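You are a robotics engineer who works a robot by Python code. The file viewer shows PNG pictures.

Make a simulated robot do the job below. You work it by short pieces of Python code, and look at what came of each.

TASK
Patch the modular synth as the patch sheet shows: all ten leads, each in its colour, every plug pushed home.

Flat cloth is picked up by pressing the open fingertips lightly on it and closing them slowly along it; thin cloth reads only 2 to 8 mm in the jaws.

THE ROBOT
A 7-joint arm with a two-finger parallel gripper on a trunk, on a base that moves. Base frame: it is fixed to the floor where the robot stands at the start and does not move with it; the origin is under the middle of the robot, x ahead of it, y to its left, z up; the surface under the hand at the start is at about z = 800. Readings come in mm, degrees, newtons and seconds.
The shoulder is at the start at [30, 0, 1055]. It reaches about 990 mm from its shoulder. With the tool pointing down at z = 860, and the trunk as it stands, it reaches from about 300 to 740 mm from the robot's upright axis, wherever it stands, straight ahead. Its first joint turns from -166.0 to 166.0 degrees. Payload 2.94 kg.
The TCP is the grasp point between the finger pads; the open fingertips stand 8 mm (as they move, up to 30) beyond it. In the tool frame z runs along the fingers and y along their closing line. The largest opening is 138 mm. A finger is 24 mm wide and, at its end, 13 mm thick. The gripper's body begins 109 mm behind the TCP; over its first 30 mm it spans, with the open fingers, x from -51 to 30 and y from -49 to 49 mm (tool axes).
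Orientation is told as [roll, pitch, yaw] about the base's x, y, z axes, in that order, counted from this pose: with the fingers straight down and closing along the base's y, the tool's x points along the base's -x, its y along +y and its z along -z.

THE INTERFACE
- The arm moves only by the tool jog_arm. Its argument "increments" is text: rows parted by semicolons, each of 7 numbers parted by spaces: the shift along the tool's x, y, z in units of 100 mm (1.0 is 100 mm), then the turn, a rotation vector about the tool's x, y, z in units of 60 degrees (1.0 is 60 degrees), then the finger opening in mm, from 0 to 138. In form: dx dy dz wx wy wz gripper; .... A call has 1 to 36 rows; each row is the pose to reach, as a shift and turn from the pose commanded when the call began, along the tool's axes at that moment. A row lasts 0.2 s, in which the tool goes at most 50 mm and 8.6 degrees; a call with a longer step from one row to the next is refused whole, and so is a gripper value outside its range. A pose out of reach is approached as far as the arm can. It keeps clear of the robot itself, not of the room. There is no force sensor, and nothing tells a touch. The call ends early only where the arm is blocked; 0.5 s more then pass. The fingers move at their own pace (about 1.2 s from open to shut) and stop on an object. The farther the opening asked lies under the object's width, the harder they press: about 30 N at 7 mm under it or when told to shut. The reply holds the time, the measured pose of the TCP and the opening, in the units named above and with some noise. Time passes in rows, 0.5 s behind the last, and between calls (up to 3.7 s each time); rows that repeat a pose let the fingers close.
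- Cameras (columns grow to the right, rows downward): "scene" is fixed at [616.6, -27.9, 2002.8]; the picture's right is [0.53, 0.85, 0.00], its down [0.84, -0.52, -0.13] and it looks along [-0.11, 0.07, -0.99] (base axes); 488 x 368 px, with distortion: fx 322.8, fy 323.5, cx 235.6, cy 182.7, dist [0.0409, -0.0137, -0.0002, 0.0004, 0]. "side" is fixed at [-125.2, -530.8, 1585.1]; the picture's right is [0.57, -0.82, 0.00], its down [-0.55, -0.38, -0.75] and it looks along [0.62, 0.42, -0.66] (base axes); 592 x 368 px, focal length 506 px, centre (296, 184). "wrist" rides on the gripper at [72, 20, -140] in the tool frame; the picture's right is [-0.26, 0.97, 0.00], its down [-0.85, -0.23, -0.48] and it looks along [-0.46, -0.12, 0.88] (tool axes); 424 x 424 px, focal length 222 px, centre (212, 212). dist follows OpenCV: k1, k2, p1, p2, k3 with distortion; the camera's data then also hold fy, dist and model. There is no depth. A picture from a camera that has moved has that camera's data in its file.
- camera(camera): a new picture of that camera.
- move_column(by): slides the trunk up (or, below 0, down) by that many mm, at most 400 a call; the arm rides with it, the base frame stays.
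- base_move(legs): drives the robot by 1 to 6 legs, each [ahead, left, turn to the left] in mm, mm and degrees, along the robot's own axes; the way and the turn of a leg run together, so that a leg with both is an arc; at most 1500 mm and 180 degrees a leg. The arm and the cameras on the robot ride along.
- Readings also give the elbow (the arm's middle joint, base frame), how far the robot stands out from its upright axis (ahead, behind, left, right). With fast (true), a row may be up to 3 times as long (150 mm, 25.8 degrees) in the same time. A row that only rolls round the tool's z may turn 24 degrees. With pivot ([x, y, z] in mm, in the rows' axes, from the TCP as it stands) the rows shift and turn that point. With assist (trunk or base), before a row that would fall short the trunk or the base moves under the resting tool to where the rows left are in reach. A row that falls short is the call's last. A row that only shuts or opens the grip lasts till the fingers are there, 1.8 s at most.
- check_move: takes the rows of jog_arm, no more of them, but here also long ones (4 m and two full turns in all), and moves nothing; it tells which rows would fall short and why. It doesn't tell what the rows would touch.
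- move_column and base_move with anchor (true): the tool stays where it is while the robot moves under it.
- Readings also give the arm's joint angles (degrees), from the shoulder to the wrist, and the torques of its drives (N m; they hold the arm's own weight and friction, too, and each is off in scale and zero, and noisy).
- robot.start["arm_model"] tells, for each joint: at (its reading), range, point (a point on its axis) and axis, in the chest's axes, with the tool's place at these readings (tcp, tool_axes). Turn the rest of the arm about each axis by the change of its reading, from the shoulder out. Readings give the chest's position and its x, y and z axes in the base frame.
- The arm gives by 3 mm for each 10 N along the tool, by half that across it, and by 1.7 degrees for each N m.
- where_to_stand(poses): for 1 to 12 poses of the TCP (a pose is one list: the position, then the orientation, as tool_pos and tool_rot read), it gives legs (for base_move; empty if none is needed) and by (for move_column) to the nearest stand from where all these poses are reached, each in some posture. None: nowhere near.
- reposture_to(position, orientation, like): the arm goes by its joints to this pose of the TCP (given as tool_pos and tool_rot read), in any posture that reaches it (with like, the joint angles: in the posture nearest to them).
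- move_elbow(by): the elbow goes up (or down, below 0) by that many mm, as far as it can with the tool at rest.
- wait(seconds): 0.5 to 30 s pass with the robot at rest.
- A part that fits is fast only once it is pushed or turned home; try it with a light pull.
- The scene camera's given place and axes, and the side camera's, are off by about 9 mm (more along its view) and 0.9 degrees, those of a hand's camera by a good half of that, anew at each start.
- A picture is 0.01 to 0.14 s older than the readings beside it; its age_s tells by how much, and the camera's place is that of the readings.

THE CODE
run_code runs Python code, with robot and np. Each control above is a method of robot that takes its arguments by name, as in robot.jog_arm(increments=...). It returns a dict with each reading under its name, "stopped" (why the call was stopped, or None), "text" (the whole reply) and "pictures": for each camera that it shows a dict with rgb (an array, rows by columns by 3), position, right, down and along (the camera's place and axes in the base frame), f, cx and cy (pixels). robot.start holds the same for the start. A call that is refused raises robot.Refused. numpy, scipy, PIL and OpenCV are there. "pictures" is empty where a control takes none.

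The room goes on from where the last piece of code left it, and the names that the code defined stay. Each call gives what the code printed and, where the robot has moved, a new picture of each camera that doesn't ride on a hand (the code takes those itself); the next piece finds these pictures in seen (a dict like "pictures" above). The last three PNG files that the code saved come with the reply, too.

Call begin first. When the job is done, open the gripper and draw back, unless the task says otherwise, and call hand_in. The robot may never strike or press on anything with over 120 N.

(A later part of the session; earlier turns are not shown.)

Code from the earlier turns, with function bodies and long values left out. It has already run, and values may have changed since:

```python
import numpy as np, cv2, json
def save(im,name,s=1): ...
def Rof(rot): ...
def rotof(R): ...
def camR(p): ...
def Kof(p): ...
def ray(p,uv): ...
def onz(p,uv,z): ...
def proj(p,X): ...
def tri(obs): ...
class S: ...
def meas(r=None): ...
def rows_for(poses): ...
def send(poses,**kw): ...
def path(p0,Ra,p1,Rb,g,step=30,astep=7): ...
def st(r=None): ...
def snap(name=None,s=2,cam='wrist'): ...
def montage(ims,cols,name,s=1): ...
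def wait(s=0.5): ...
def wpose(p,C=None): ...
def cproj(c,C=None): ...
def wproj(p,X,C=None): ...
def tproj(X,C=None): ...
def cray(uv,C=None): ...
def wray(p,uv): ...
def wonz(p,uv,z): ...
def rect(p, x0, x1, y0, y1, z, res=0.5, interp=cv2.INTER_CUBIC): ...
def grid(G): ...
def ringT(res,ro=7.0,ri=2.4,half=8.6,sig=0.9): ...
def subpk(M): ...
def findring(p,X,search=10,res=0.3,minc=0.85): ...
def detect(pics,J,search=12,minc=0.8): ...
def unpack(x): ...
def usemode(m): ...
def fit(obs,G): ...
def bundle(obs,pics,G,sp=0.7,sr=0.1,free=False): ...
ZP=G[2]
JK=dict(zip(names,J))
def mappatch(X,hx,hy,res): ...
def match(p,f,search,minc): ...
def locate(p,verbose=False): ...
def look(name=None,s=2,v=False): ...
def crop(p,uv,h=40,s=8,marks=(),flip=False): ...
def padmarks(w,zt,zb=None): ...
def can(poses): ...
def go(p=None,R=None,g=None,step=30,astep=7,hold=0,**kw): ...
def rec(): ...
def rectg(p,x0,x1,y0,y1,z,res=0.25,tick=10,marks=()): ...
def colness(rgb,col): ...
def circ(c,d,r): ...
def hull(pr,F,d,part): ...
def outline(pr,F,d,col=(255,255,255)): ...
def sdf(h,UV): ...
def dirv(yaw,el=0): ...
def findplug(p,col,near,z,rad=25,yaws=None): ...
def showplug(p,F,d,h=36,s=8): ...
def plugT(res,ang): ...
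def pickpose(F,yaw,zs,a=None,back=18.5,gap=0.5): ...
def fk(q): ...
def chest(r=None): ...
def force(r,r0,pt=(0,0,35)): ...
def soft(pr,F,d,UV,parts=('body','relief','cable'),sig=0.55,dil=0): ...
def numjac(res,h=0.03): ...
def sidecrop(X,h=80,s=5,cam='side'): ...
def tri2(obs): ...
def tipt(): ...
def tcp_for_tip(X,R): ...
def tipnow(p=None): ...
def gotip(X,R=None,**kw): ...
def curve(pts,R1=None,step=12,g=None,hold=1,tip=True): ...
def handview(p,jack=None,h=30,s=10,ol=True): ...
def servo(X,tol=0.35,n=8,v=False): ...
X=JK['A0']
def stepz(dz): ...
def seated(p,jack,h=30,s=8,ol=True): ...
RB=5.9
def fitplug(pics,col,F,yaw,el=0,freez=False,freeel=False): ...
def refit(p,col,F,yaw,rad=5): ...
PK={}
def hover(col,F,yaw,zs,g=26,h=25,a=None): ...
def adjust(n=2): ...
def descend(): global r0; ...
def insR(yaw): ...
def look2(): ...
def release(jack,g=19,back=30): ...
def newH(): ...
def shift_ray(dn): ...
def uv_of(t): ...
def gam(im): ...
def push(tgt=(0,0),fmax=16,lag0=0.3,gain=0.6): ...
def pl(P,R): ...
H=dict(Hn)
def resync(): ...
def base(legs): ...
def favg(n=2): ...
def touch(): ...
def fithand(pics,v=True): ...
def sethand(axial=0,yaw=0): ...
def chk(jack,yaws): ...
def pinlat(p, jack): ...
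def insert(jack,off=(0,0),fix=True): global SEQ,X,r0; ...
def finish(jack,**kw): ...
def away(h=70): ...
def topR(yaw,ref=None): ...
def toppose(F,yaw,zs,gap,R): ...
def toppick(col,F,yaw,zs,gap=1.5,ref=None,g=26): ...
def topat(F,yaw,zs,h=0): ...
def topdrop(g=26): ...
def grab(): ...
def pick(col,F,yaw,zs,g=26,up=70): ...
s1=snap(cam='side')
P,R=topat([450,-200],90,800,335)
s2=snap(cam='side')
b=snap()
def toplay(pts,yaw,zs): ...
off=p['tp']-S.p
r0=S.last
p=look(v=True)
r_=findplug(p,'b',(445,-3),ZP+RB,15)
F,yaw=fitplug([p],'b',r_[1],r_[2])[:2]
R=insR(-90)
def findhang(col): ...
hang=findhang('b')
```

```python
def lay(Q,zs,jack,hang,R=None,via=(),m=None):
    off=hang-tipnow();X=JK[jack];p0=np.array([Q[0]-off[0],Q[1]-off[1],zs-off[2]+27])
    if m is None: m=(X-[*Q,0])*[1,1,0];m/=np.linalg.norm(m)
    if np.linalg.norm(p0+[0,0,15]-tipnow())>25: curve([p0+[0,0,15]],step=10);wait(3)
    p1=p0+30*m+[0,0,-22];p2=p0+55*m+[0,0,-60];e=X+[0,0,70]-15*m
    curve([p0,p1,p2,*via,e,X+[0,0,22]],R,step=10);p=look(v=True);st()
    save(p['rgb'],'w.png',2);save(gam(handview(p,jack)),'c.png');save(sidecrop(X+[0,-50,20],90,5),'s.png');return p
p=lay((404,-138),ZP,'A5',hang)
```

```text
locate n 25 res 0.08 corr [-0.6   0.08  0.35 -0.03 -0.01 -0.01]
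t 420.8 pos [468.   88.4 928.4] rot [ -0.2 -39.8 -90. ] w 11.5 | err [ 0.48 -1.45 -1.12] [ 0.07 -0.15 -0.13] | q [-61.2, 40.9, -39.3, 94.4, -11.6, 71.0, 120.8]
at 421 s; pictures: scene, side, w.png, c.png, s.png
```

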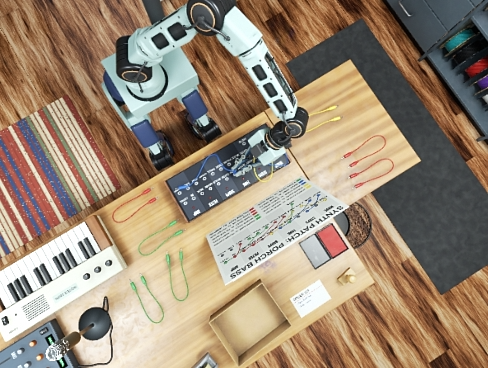

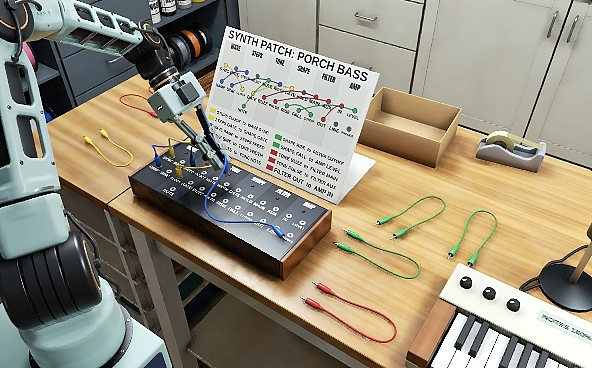

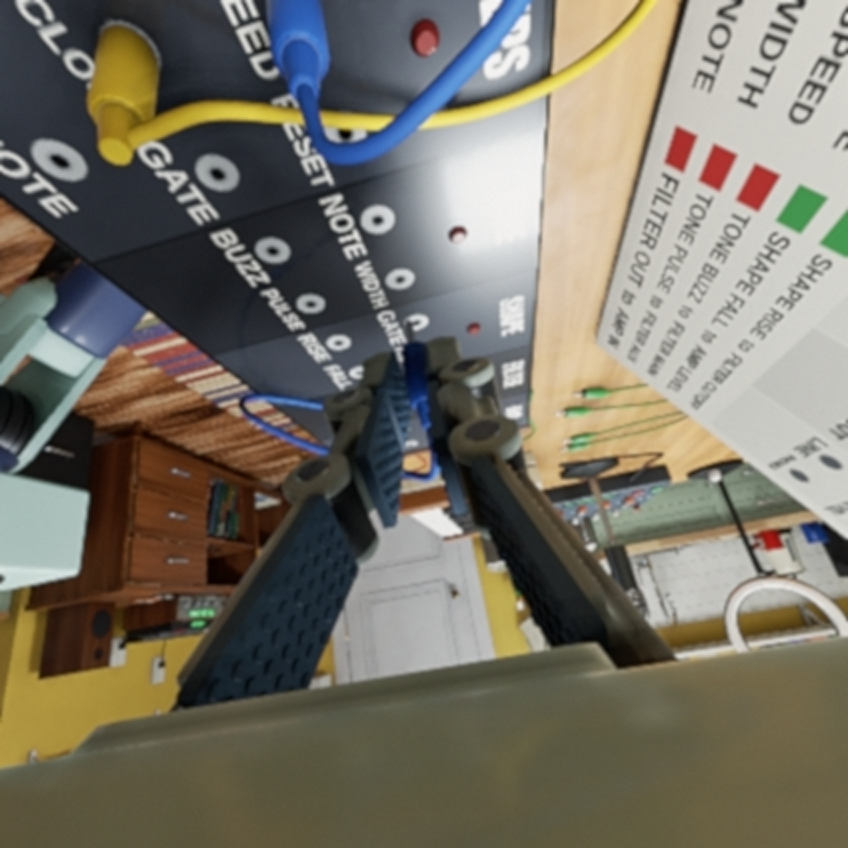

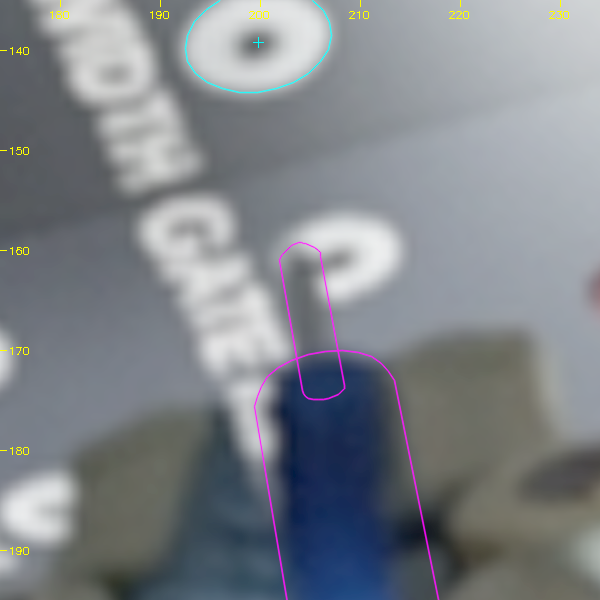

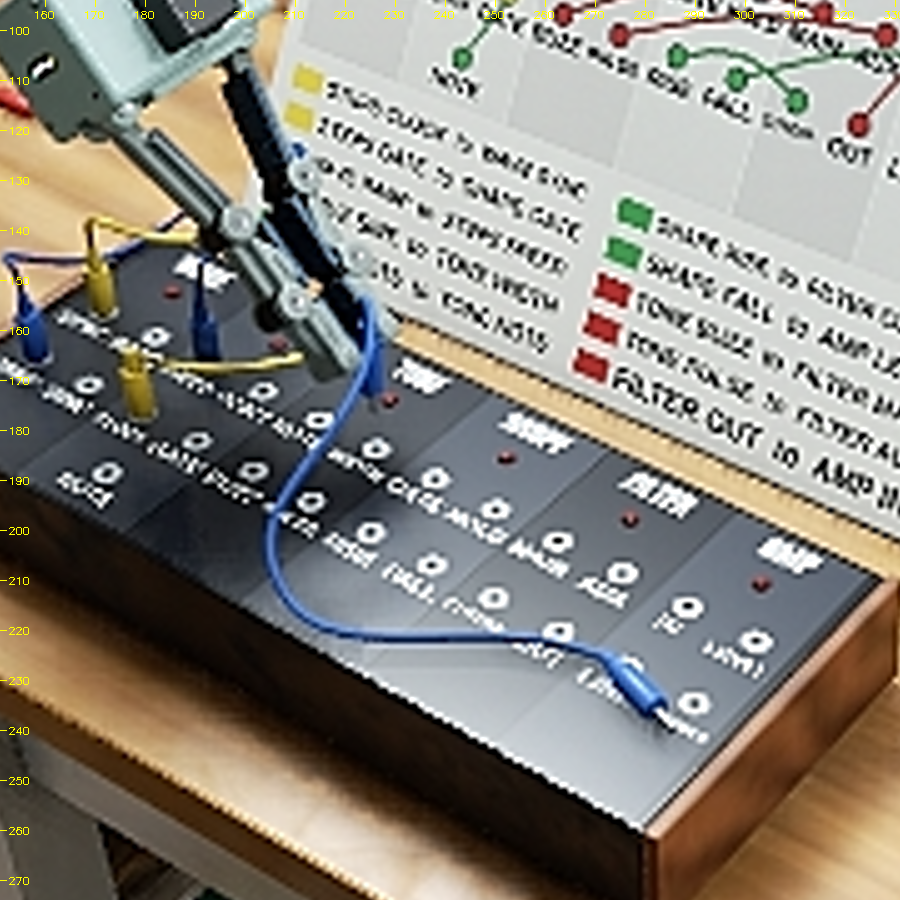

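```python
sethand(0.3,0.3)
def survey(pos,rot=(0,12,0),g=100,box=(330,580,-200,300),z=None,name='m.png'):
    go(pos,list(rot),g=g,hold=2);p=look(v=True);save(rectg(p,*box,ZP+4 if z is None else z,0.4,20),name);return p
def locplug(p,col,near,zs,rad=30):
    r_=findplug(p,col,near,zs+RB,rad);F,yaw,_,e,dl=fitplug([p],col,r_[1],r_[2]);print('plug',F,'yaw %.1f score %.2f rms %.2f'%(yaw,r_[0],e));return F,yaw
if finish('A5'):
    away();go([430,0,1000],[0,0,-45]);p=survey([420,-80,980]);F,yaw=locplug(p,'b',(405,-110),ZP)
```

```text
pin lateral -0.06 dip 101 [-0.05  1.37  0.75] n 20
rim at [-0.7   1.26 -0.3 ] F [-2.37  0.51  4.42]
search True 1.0 2 [-0.15  0.17 -1.71] [-2.09  1.35  0.65]
MISS [-0.08  0.19 -2.05] [-3.03  1.4   2.81]
entry [[-0.7, 1.3, -0.3, 4.4, 1.3], [-0.4, 1.0, -0.7, 5.6, 1.4], [-0.4, 0.9, -0.7, 3.7, 1.4], [-0.2, 0.2, -1.7, 0.7, 0.4], [-0.1, 0.2, -1.7, 3.1, 1.4], [-0.1, 0.2, -2.1, 2.8, 2.1]]
at 428 s; pictures: scene, side, c.png
```

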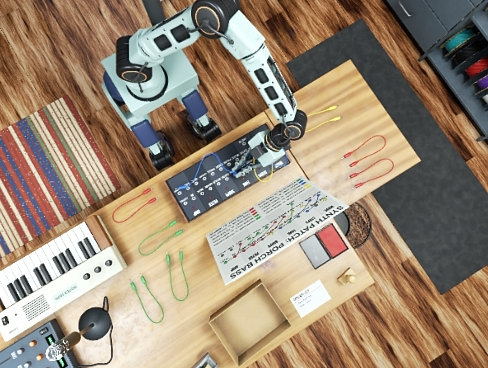

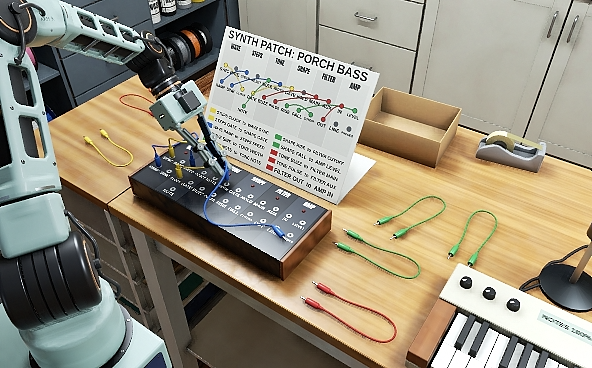

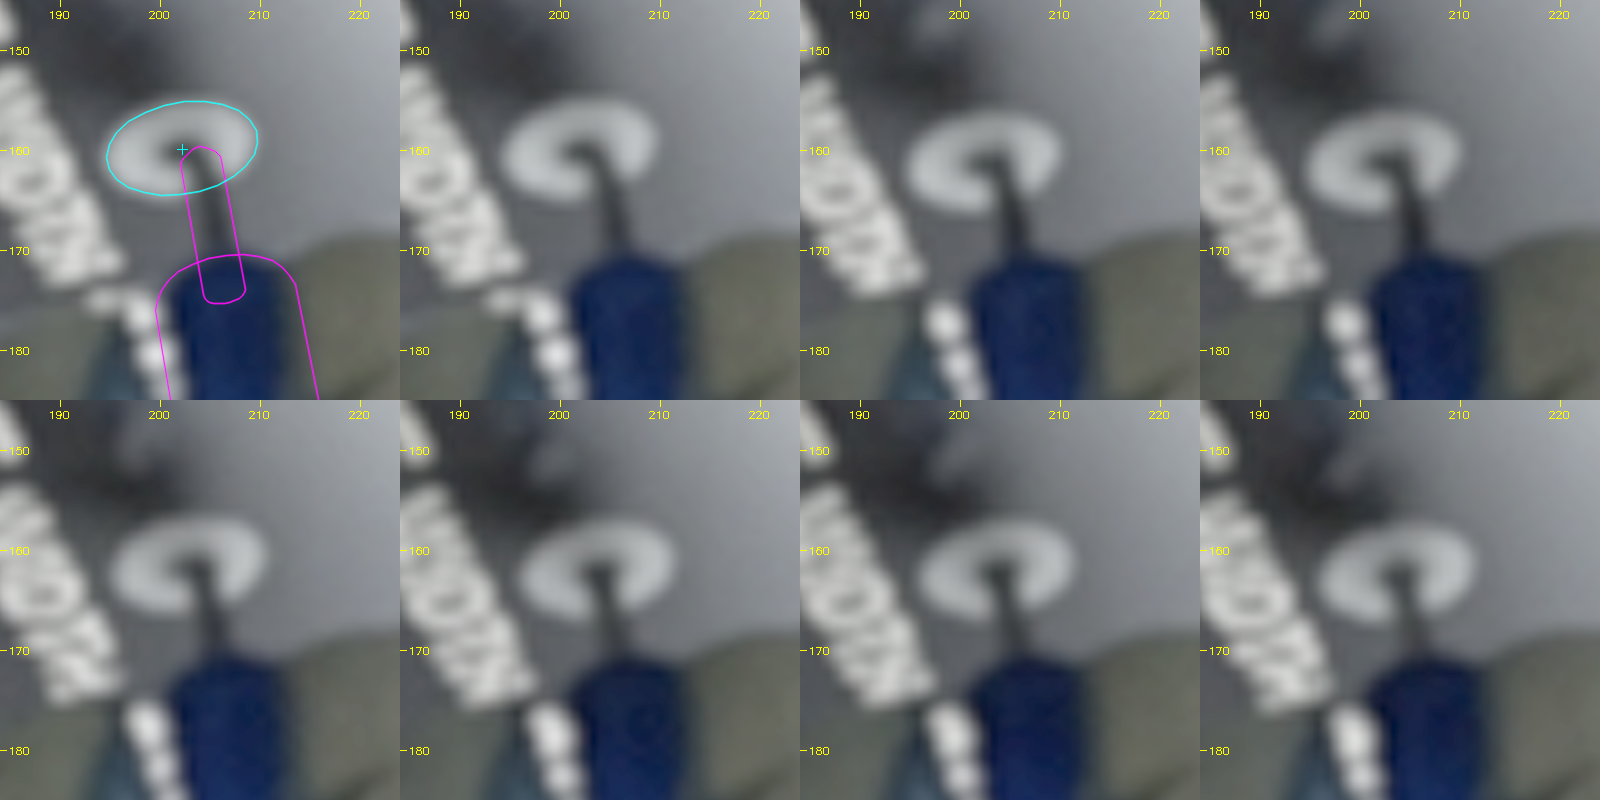

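```python
def insert(jack,off=(0,0),fix=True):
    global r0,X,SEQ
    X=JK[jack];o=np.array([*off,0.])
    if (tipnow()-X)[2]>7: gotip(X+o+[0,0,6],step=8,hold=1)
    def sv(h,n):
        es=[]
        for i in range(n):
            p=look2()
            e=X+o+[0,0,h]-tipnow(p);es.append(tipnow(p)-tipnow())
            if np.hypot(*e[:2])<0.45 and abs(e[2])<0.7: break
            if i<n-1: gotip(X+o+[0,0,h]-np.mean(es[-3:],0))
        return p,np.mean(es[-3:],0)
    p,e0=sv(3,3);p,e0=sv(1.8,4)
    if p['loc'] is None: raise RuntimeError('no locate')
    dy,dip=pinlat(p,jack);print('pin lateral %.2f dip %.0f'%(dy,dip),uv_of(tipnow(p)-X),'n',p['loc'][0]);PK['hov']=p
    if fix and dip>25 and 0.35<abs(dy)<2.2:
        sethand(H['ax'],H['yaw']+np.degrees(dy/30));p,e0=sv(1.8,4);print('after fix',pinlat(p,jack),uv_of(tipnow(p)-X))
    r0=S.last;SEQ=[p];lag0=e0[2];log=[];searched=False;u=S.R[:,2]*[1,1,0];u/=np.linalg.norm(u);v=np.cross([0,0,1],u);t=uv_of(tipnow(p)-X);ou=uv_of(o)[:2]
    def rd():
        p=look2();SEQ.append(p);Fc=force(S.last,r0,tipt());t=uv_of(tipnow(p)-X);lag=tipnow(p)[2]-tipnow()[2]-lag0;log.append(np.r_[t,Fc[2],lag]);return t,Fc,lag
    for i in range(12):
        e=(ou-t[:2])*(np.abs(ou-t[:2])>0.4)*0.5*(not searched)
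        go(S.p+e[0]*u+e[1]*v+[0,0,-0.8]);t,Fc,lag=rd()
        if t[2]<-2.6 or (t[2]<-1.6 and lag>1.7): break
        if t[2]>-1.6 and (lag>1.7 or (Fc[2]>3.5 and lag>0.9)):
            if searched or t[2]>1.5: print('MISS',t,Fc);break
            searched=True;c=S.p.copy();print('rim at',t,'F',Fc);found=False;a0=np.arctan2(*(ou-t[:2])[::-1])
            for rad,n in((1.0,6),(1.8,10),(2.6,14)):
                for k in range(n):
                    an=2*np.pi*k/n+a0;go(c+rad*np.cos(an)*u+rad*np.sin(an)*v+[0,0,-0.5]);t2,Fc,lag=rd()
                    if t2[2]<min(t[2]-0.8,-1.3): found=True;break
                if found: break
            print('search',found,rad,k,t2,Fc);t=t2
            if not found: go(c);break
    print('entry',np.array(log)[-6:].round(1).tolist())
    if t[2]>=-1.6: go(S.p+[0,0,4]);return False
    return push(t[:2]+[-0.2,0],lag0=lag0)
def push(tgt=(0,0),fmax=16,lag0=0.3,gain=0.6):
    log=[];ok=False;u=S.R[:,2]*[1,1,0];u/=np.linalg.norm(u);v=np.cross([0,0,1],u);p=look2();t=uv_of(tipnow(p)-X)
    for i in range(30):
        e=np.array(tgt)-t[:2];e=np.clip(e,-1,1)*(np.abs(e)>0.35)*gain
        go(S.p+e[0]*u+e[1]*v+[0,0,-1]);p=look2();SEQ.append(p);Fc=force(S.last,r0,tipt());t=uv_of(tipnow(p)-X);lag=tipnow(p)[2]-tipnow()[2]-lag0
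        log.append(np.r_[t,uv_of(Fc),lag])
        if np.hypot(*Fc[:2])>10: print('SIDE FORCE');break
        if t[2]>-5 and Fc[2]>9: print('JAM');break
        if len(log)>2 and Fc[2]>fmax and lag>4.5 and abs(log[-1][2]-log[-3][2])<0.35: ok=t[2]<-13;break
        if Fc[2]>fmax+7: break
    log=np.array(log)
    for nm,k,f in(('u',0,'%.1f'),('v',1,'%.1f'),('depth',2,'%.1f'),('Fz',5,'%.0f')): print(nm,' '.join(f%x for x in log[:,k]))
    print('last',log[-1],'w',S.last['width'],'OK' if ok else 'NOT HOME')
    if not ok: go(S.p+[0,0,max(0,log[-1][6])])
    return ok
go(S.p+[0,0,2])
if finish('A5'):
    away();go([430,0,1000],[0,0,-45]);p=survey([420,-80,980]);F,yaw=locplug(p,'b',(405,-110),ZP)
```

```text
pin lateral -0.23 dip 101 [ 0.03 -0.07  2.36] n 20
entry [[0.3, -0.6, 0.0, -0.1, 0.1], [0.3, -0.6, 0.0, 0.5, 0.9], [0.2, -0.4, -0.9, 1.0, 0.7], [-0.0, 0.0, -1.7, 1.6, 0.8], [-0.1, 0.1, -2.4, 2.5, 0.8], [-0.1, 0.1, -2.9, 3.4, 1.1]]
u -0.1 -0.0 -0.0 -0.0 0.0 0.0 -0.0 -0.0 0.0 0.4 0.4 0.4 0.4 0.4 0.4
v 0.1 0.1 0.1 0.1 0.1 0.0 0.1 0.1 0.0 0.1 0.0 -0.0 -0.0 0.0 0.0
depth -3.9 -3.9 -5.4 -5.5 -6.8 -7.3 -8.0 -8.5 -8.7 -10.9 -12.3 -13.4 -13.4 -13.4 -13.3
Fz 4 5 4 4 5 6 8 11 10 10 10 9 10 13 16
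last [  0.44   0.02 -13.3   -0.68  -3.15  16.14   5.73] w 11.5 OK
after release F [-0.03 -0.24 -1.25]
locate n 27 res 0.07 corr [-1.37 -0.33 -0.42  0.01  0.05  0.04]
plug [ 403.26 -127.09  863.87] yaw -115.3 score 0.50 rms 0.27
at 448 s; pictures: scene, side, c.png, w.png, m.png
```

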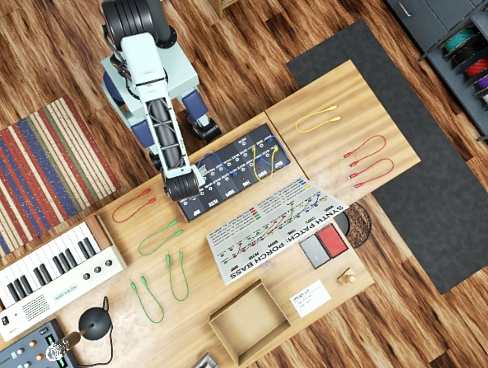

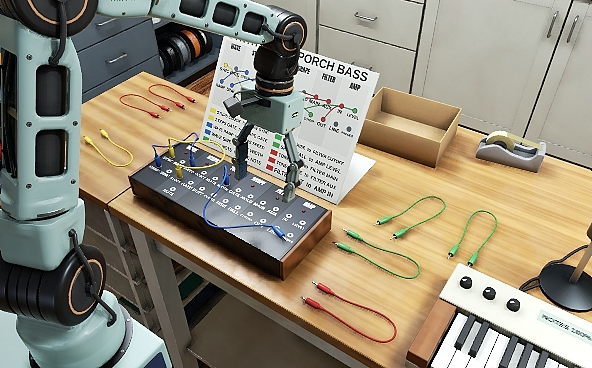

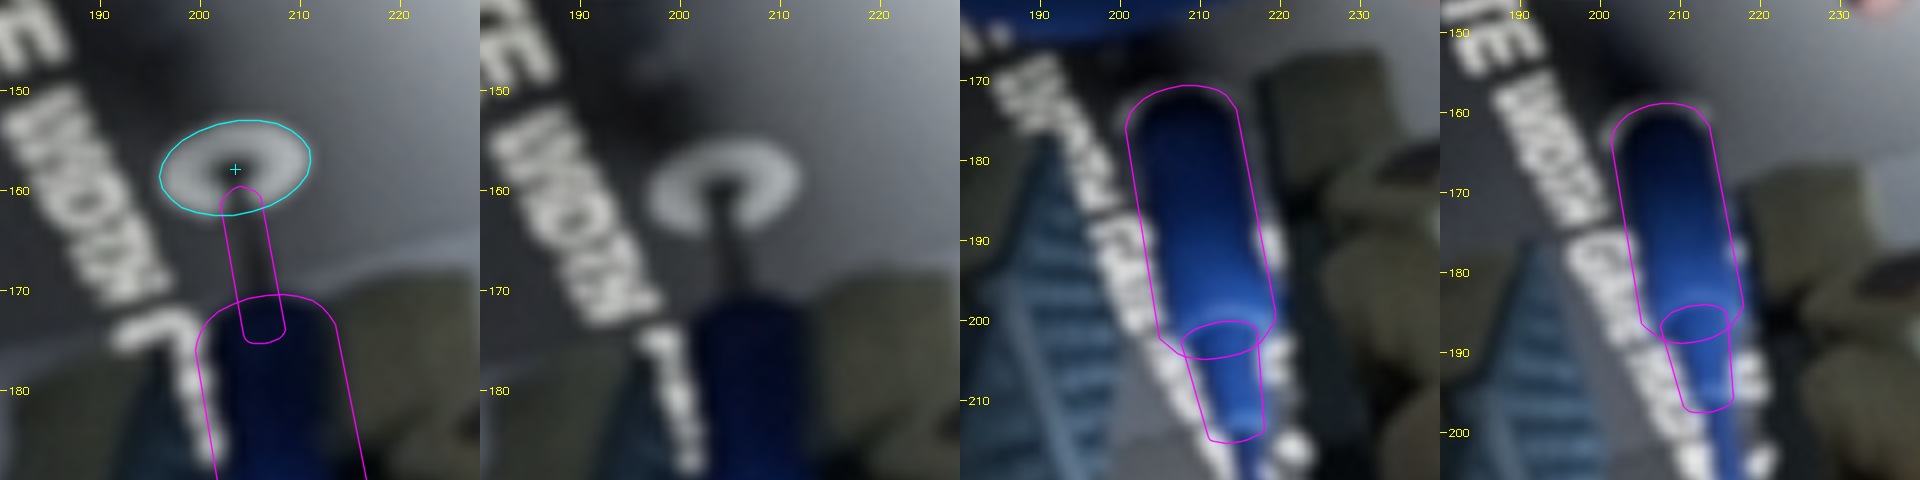

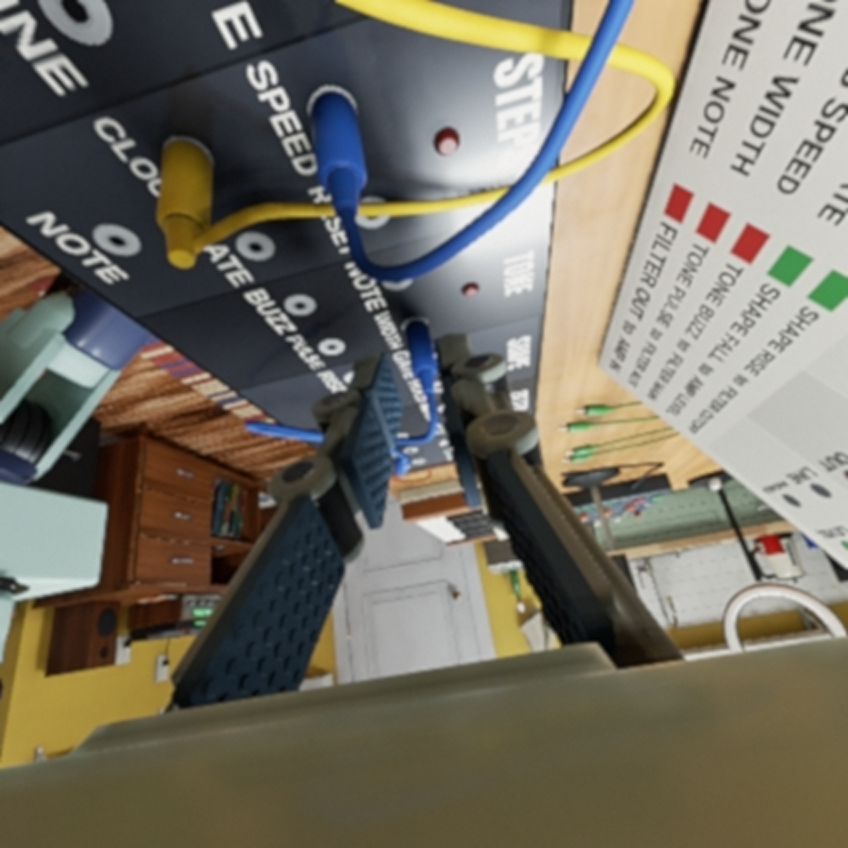

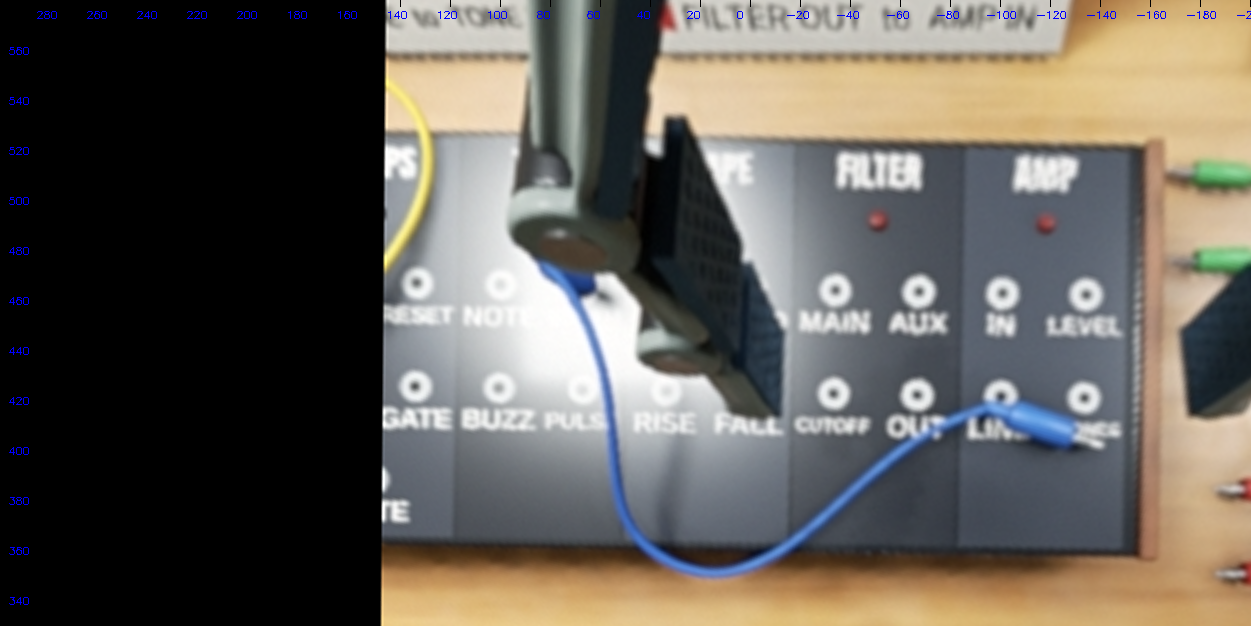

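```python
go(S.p+[60,0,30],[0,0,0]);base([[-120,0,0]])
chk('B1',(0,10,-10))
go([420,-90,990],[0,15,40],g=26)
pick('b',F,yaw,ZP)
chk('B1',(0,10,-10))
```

```text
None [-122.2, -25.8, -0.5] [362.0, -83.8, 1010.1] [0.3, -0.3, -0.2] [-120.5, -26.1, 1055.2]
B1 0 every row is in reach
B1 10 every row is in reach
B1 -10 every row is in reach
hover [ 405.62 -127.37  863.87] yaw -109.7 score 0.72 rms 0.19 6 vis-cmd [-0.21  1.28 -1.39]
touch 6: corner-zs 1.08 Ft [ 4.21  1.02 38.83] dt [0.64 0.01 0.77] back 17.3 score 0.64 rms 0.24 F [0.6  0.13 2.05] loc 7
touch 4: corner-zs 0.97 Ft [ 4.76 -0.52 39.49] dt [0.64 0.01 0.77] back 18.1 score 0.66 rms 0.23 F [-1.24  1.11  3.7 ] loc 7
width 12.0 F [0.56 0.23 0.18]
hand fit: axial 2.23 yaw -3.94 tip y -2.73 rms 1.83
t 471.5 pos [418.2 -94.1 903.3] rot [ 0.  50.2 69.2] w 12.0 | err [1.25 1.18 0.14] [-0.19  0.07  0.06] | q [-29.0, 52.7, -27.2, 77.4, -22.3, 80.1, -53.7]
B1 0 every row is in reach
B1 10 every row is in reach
B1 -10 every row is in reach
at 472 s; pictures: scene, side, c.png
```

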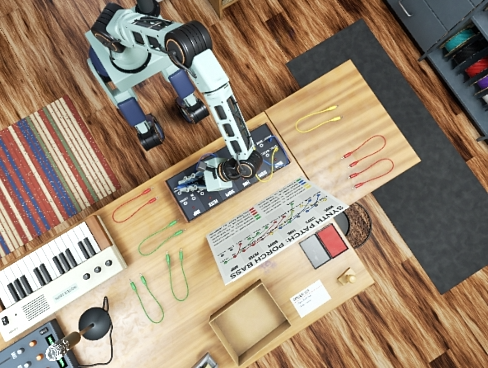

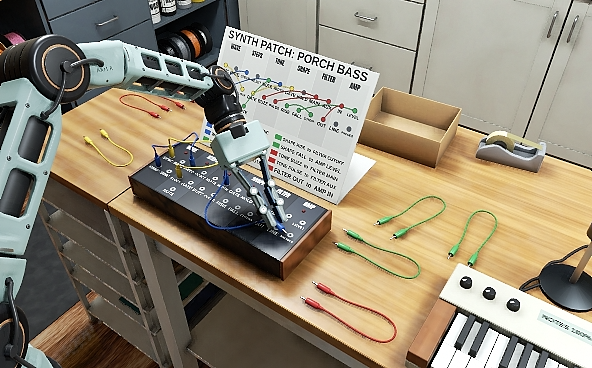

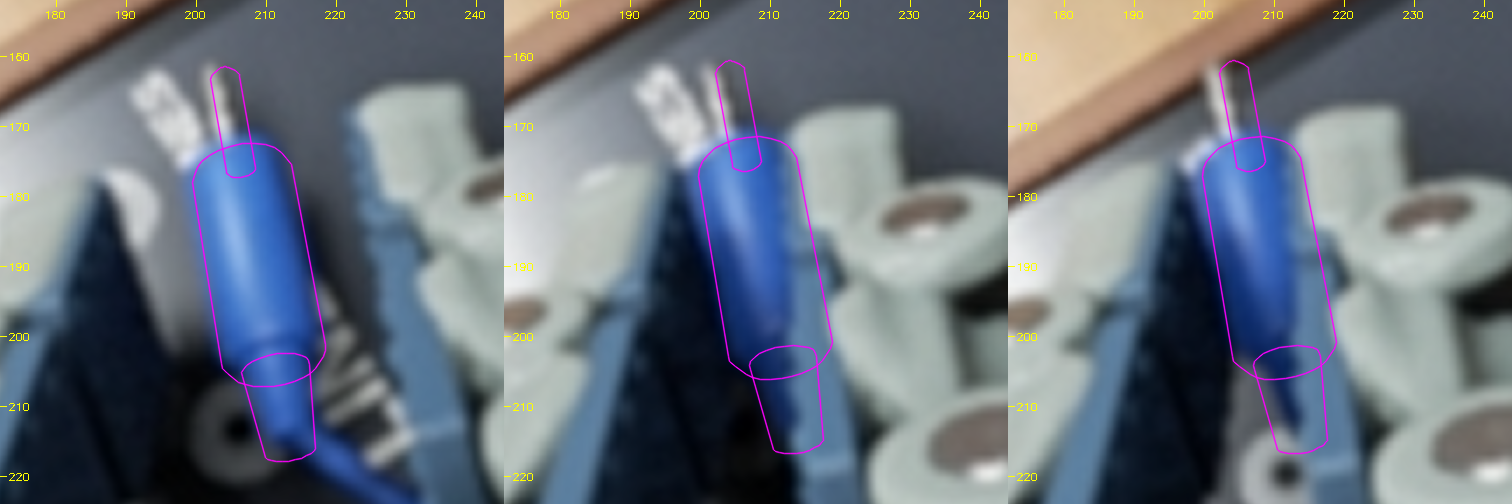

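```python
sethand(0.7,-3.0)
curve([[410,-90,960],[440,0,1060]],Rof([0,10,40]),step=13)
curve([[520,100,1070],[570,150,1020]],insR(0),step=13);s1=snap(cam='side')
curve([[575,185,960],[540,200,945]],step=11);s2=snap(cam='side')
curve([[470,205,945],[435,205,920],JK['B1']+[0,0,24]],step=10);p=look(v=True);st();s3=snap(cam='side')
montage([crop(s,(200,150),70,4) for s in(s1,s2,s3)],3,'s.png');save(p['rgb'],'w.png',2);save(gam(handview(p,'B1')),'c.png')
```

```text
locate n 38 res 0.10 corr [-0.31  0.59  0.9  -0.02 -0.01 -0.08]
t 485.9 pos [407.9 203.3 932.5] rot [  3.9 -39.6  -2.3] w 12.0 | err [ 1.9  -0.96  2.44] [0.01 0.11 0.19] | q [-78.3, 25.6, -51.4, 122.5, -0.5, 5.7, 37.2]
at 486 s; pictures: scene, side, s.png, w.png, c.png
```

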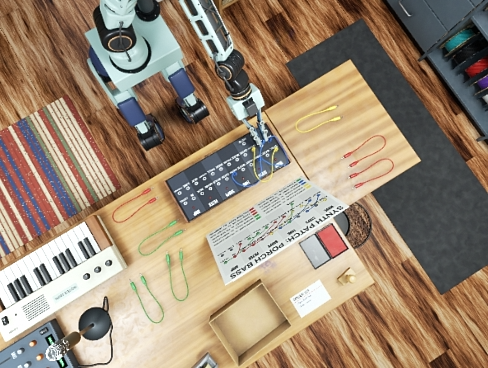

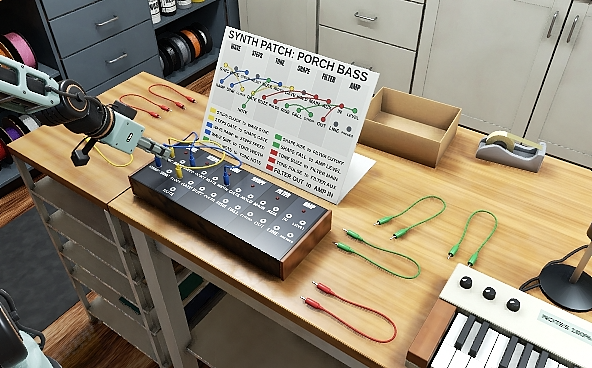

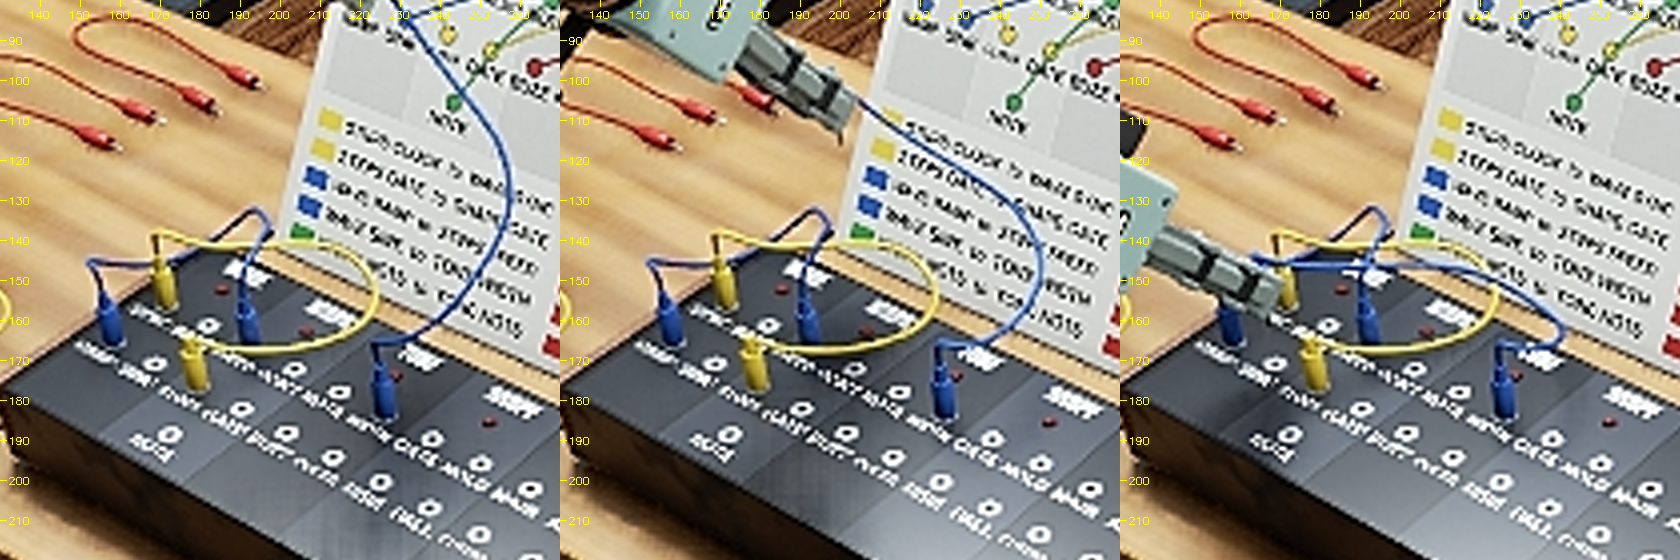

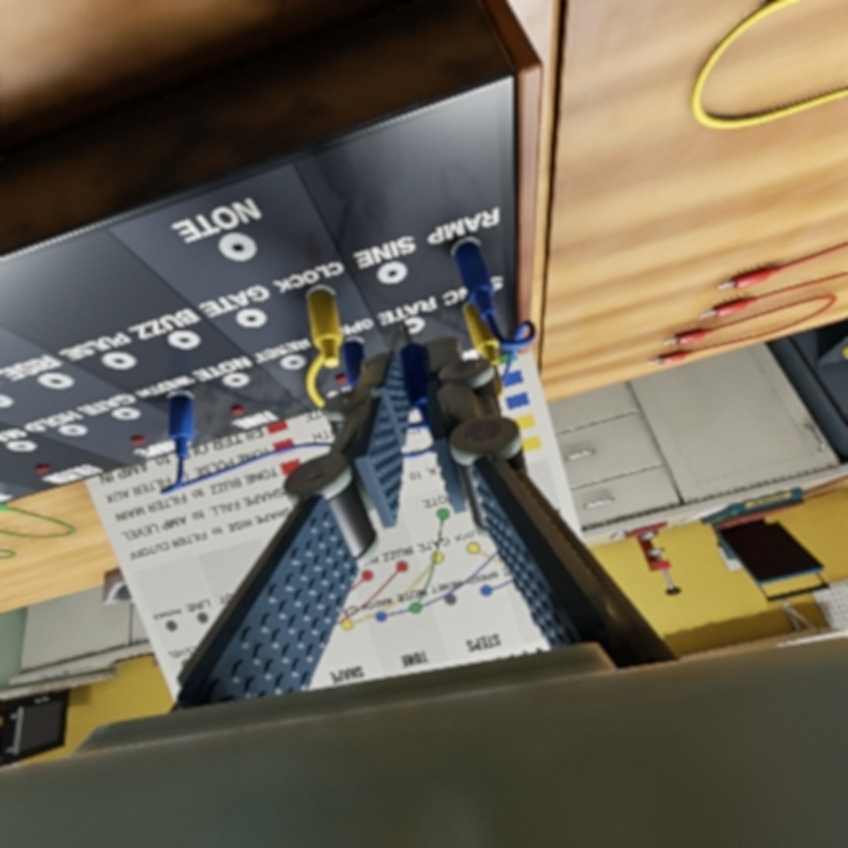

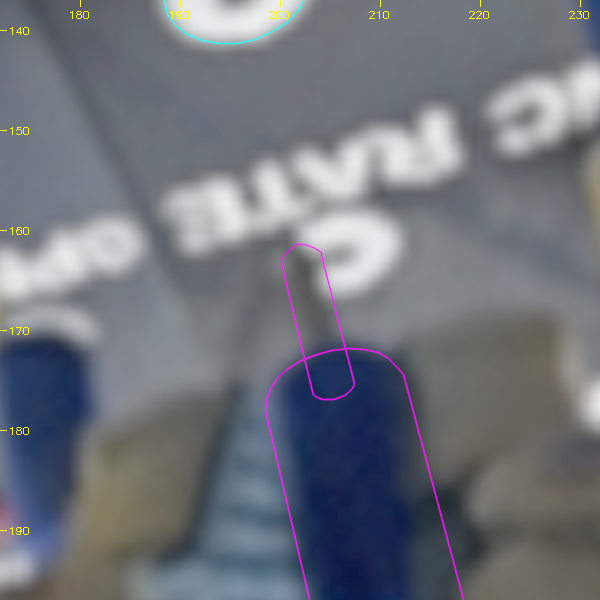

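```python
if finish('B1'):
    away();p=survey([420,150,1020],box=(330,600,-60,340),g=138)
```

```text
pin lateral 0.02 dip 132 [-0.37 -0.23  1.92] n 29
entry [[-0.3, -0.2, 0.8, 0.3, -0.3], [-0.3, -0.3, -0.4, 0.6, -0.6], [-0.4, -0.3, -0.5, -2.0, 0.1], [-0.2, -0.2, -1.3, 0.1, 0.0], [-0.3, -0.1, -1.8, 2.1, 0.3], [-0.4, -0.1, -2.9, 3.4, 0.1]]
u -0.3 -0.3 -0.4 -0.5 -0.5 -0.4 -0.4 -0.5 -0.5 -0.5 -0.5 -0.5 -0.4 -0.4 -0.2 -0.2 -0.1 -0.0
v -0.2 -0.1 -0.3 -0.4 -0.4 -0.4 -0.4 -0.4 -0.4 -0.6 -0.7 -0.6 -0.7 -0.6 -0.7 -0.7 -0.6 -0.4
depth -4.5 -4.7 -6.1 -6.5 -6.9 -7.6 -7.8 -8.0 -8.3 -8.7 -11.4 -12.9 -12.9 -12.9 -13.0 -13.0 -13.0 -13.0
Fz 3 4 2 4 4 6 8 9 8 6 7 8 8 13 13 13 14 16
last [ -0.03  -0.38 -13.02   1.07  -3.36  16.45   7.92] w 12.0 OK
after release F [-0.02 -0.56  1.47]
locate n 37 res 0.08 corr [ 0.46  0.09 -0.8   0.06 -0.01 -0.06]
at 506 s; pictures: scene, side, c.png, w.png, m.png
```

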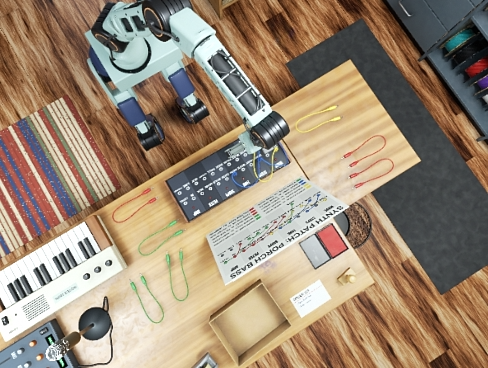

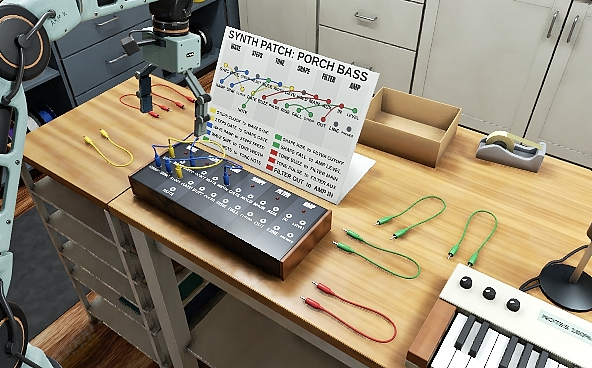

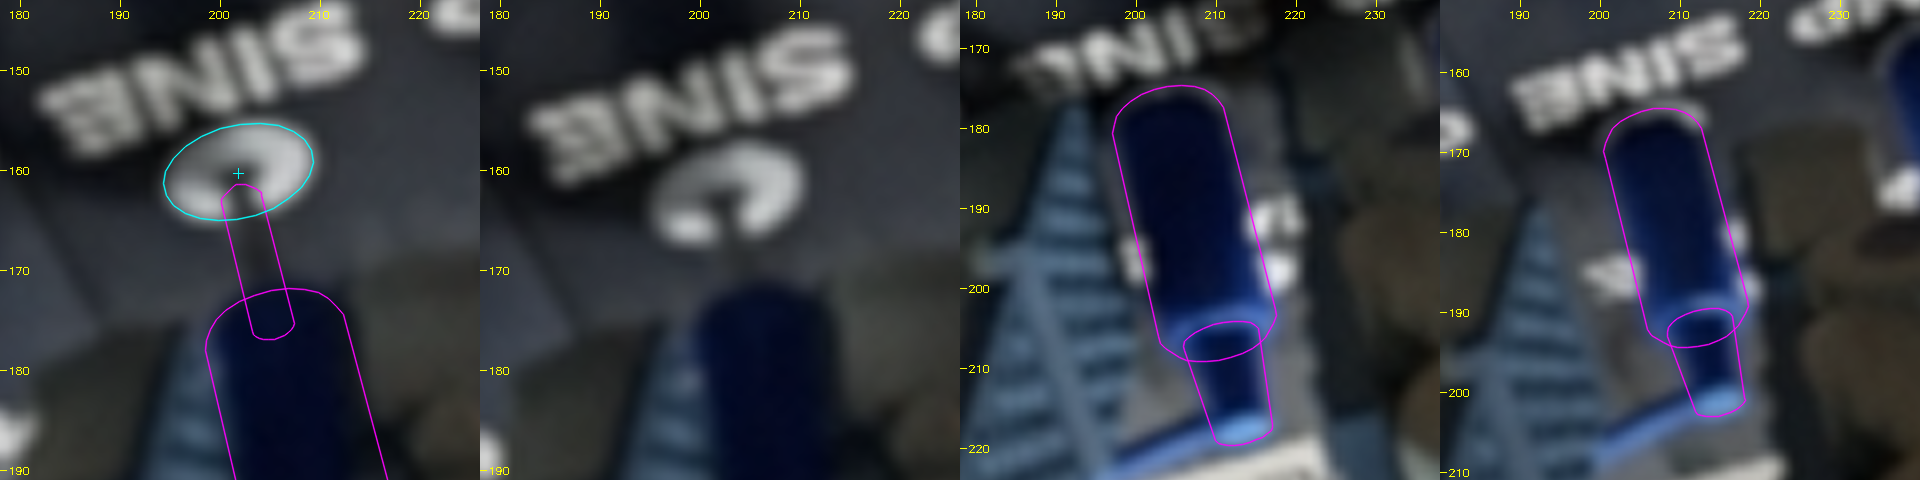

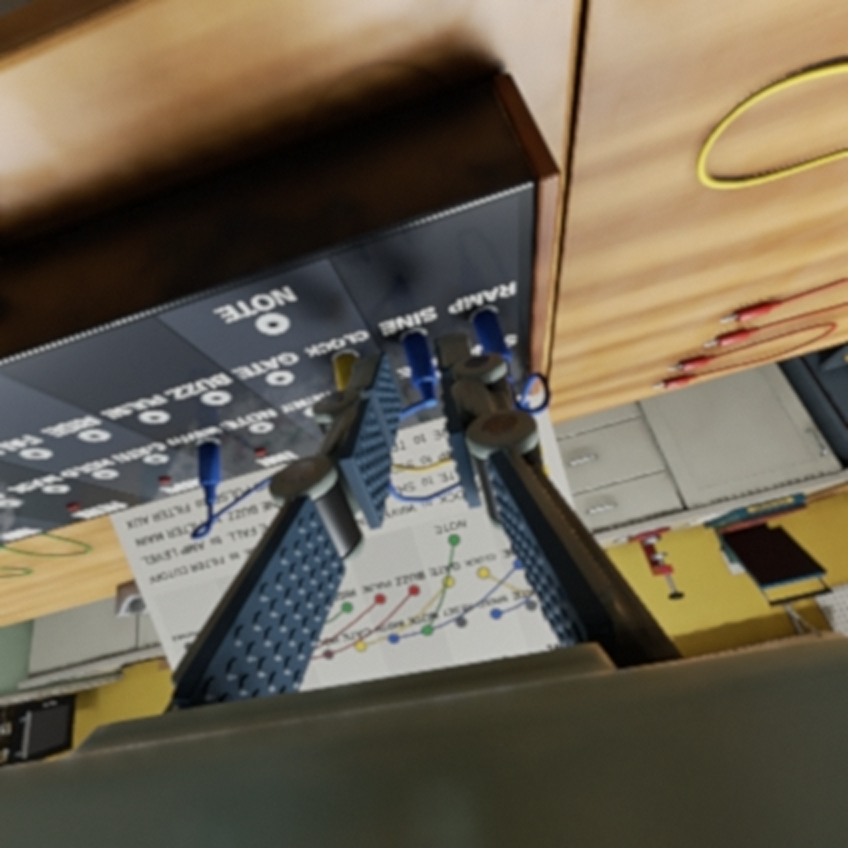

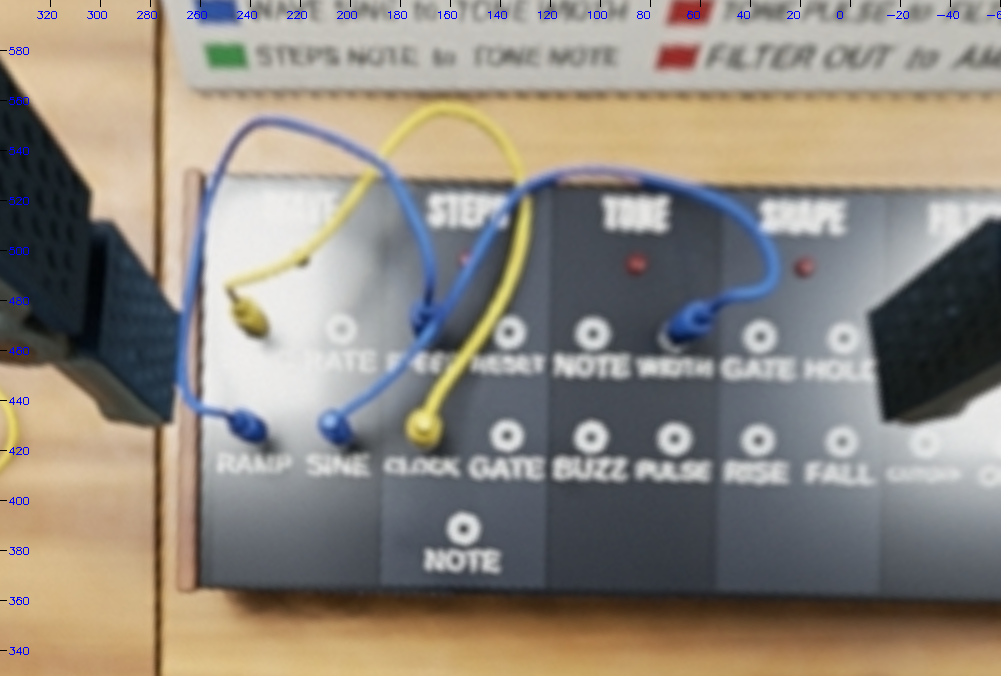

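```python
go([400,60,1060],[0,0,0],g=26);base([[70,-100,0.4]])
go([490,-250,950],[0,20,-60],hold=2);p=look(v=True);F,yaw=locplug(p,'g',(496,-215),800,12)
pick('g',F,yaw,800)
chk('C',(-90,-70,-50));chk('A4',(0,10))
```

```text
None [-46.2, -124.9, -0.1] [473.0, -33.1, 1060.3] [-0.3, 0.3, 0.6] [-49.0, -123.4, 1055.9]
locate n 12 res 0.05 corr [-0.68  1.11 -0.    0.04 -0.    0.04]
plug [ 490.16 -199.26  805.9 ] yaw 114.0 score 0.24 rms 0.25
hover [ 494.51 -202.62  805.9 ] yaw 93.7 score 0.68 rms 0.15 22 vis-cmd [-1.05  2.18  0.35]
touch 6: corner-zs 1.10 Ft [ 4.77 -0.16 39.55] dt [0.64 0.   0.77] back 18.2 score 0.86 rms 0.13 F [-2.1   0.51  6.25] loc 20
width 11.4 F [ 0.24 -0.27  0.21]
hand fit: axial 0.26 yaw 1.17 tip y 0.39 rms 0.85
t 524.9 pos [ 497.1 -238.5  847.9] rot [  0.3  50.2 -87.7] w 11.4 | err [ 0.2  -0.35  1.06] [ 0.21 -0.18  0.15] | q [17.7, 60.4, -24.6, 71.8, 57.1, 94.9, 31.5]
C -90 every row is in reach
C -70 every row is in reach
C -50 every row is in reach
A4 0 every row is in reach
A4 10 every row is in reach
at 525 s; pictures: scene, side, c.png
```

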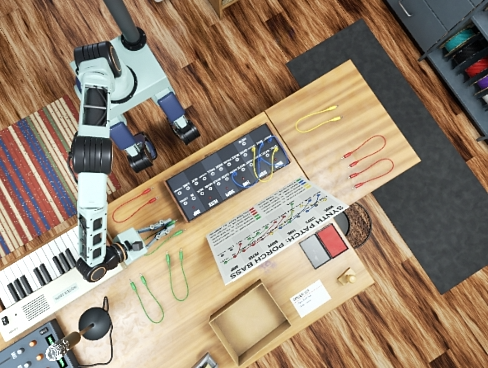

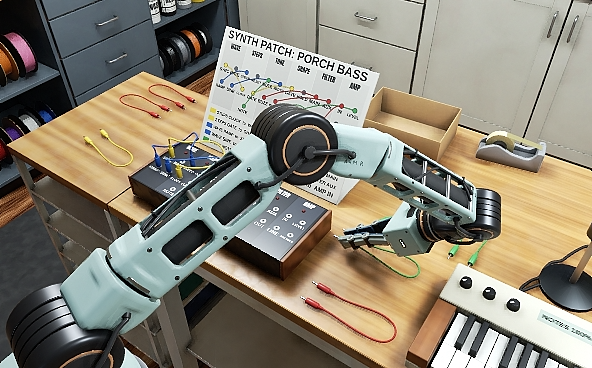

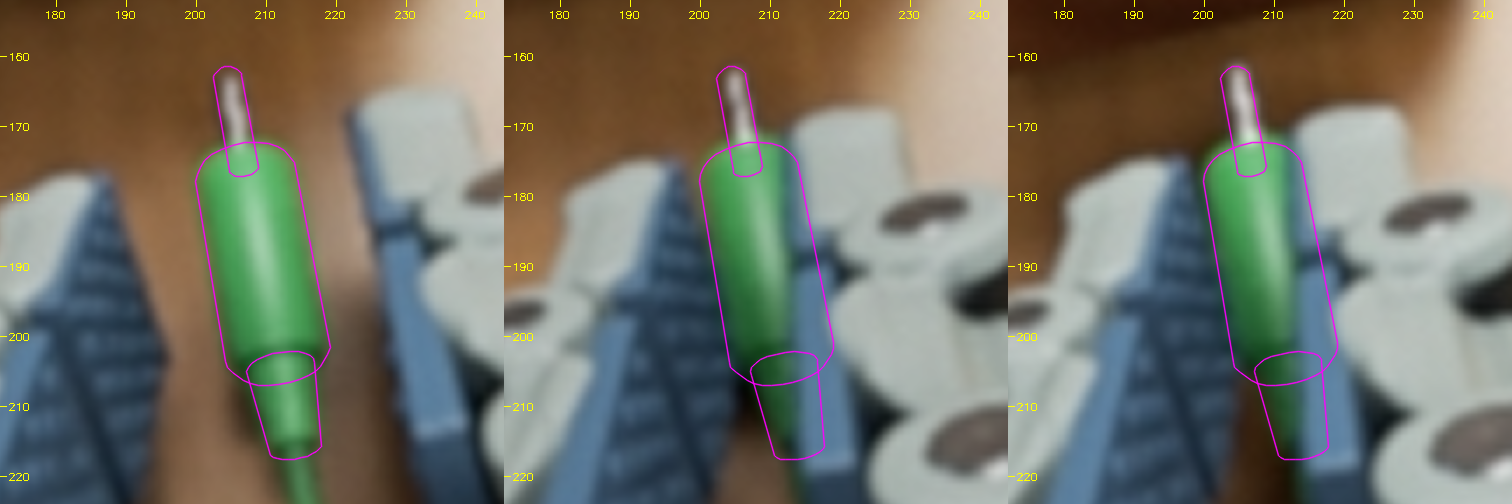

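```python
sethand(0.2,0.8)
curve([[490,-220,900],[470,-230,1040]],Rof([0,0,-85]),step=15)
curve([[440,-160,1150],[425,-80,1140]],insR(-70),step=12);wait(4)
hang=findhang('g');assert -260<(hang-tipnow())[2]<-200
p=lay((430,-115),ZP,'C',hang)
```

```text
hang [ 437. -102.  911.] [  12.  -22. -229.] 0.60
locate n 10 res 0.06 corr [-0.55 -0.01 -0.37 -0.01  0.02 -0.09]
t 546.5 pos [382.7 176.7 929.5] rot [ -1.1 -39.7 -69.4] w 11.4 | err [0.77 1.79 1.85] [-0.04  0.03 -0.1 ] | q [-72.8, 45.8, -30.8, 80.9, -13.3, 77.9, 121.2]
at 547 s; pictures: scene, side, w.png, c.png, s.png
```

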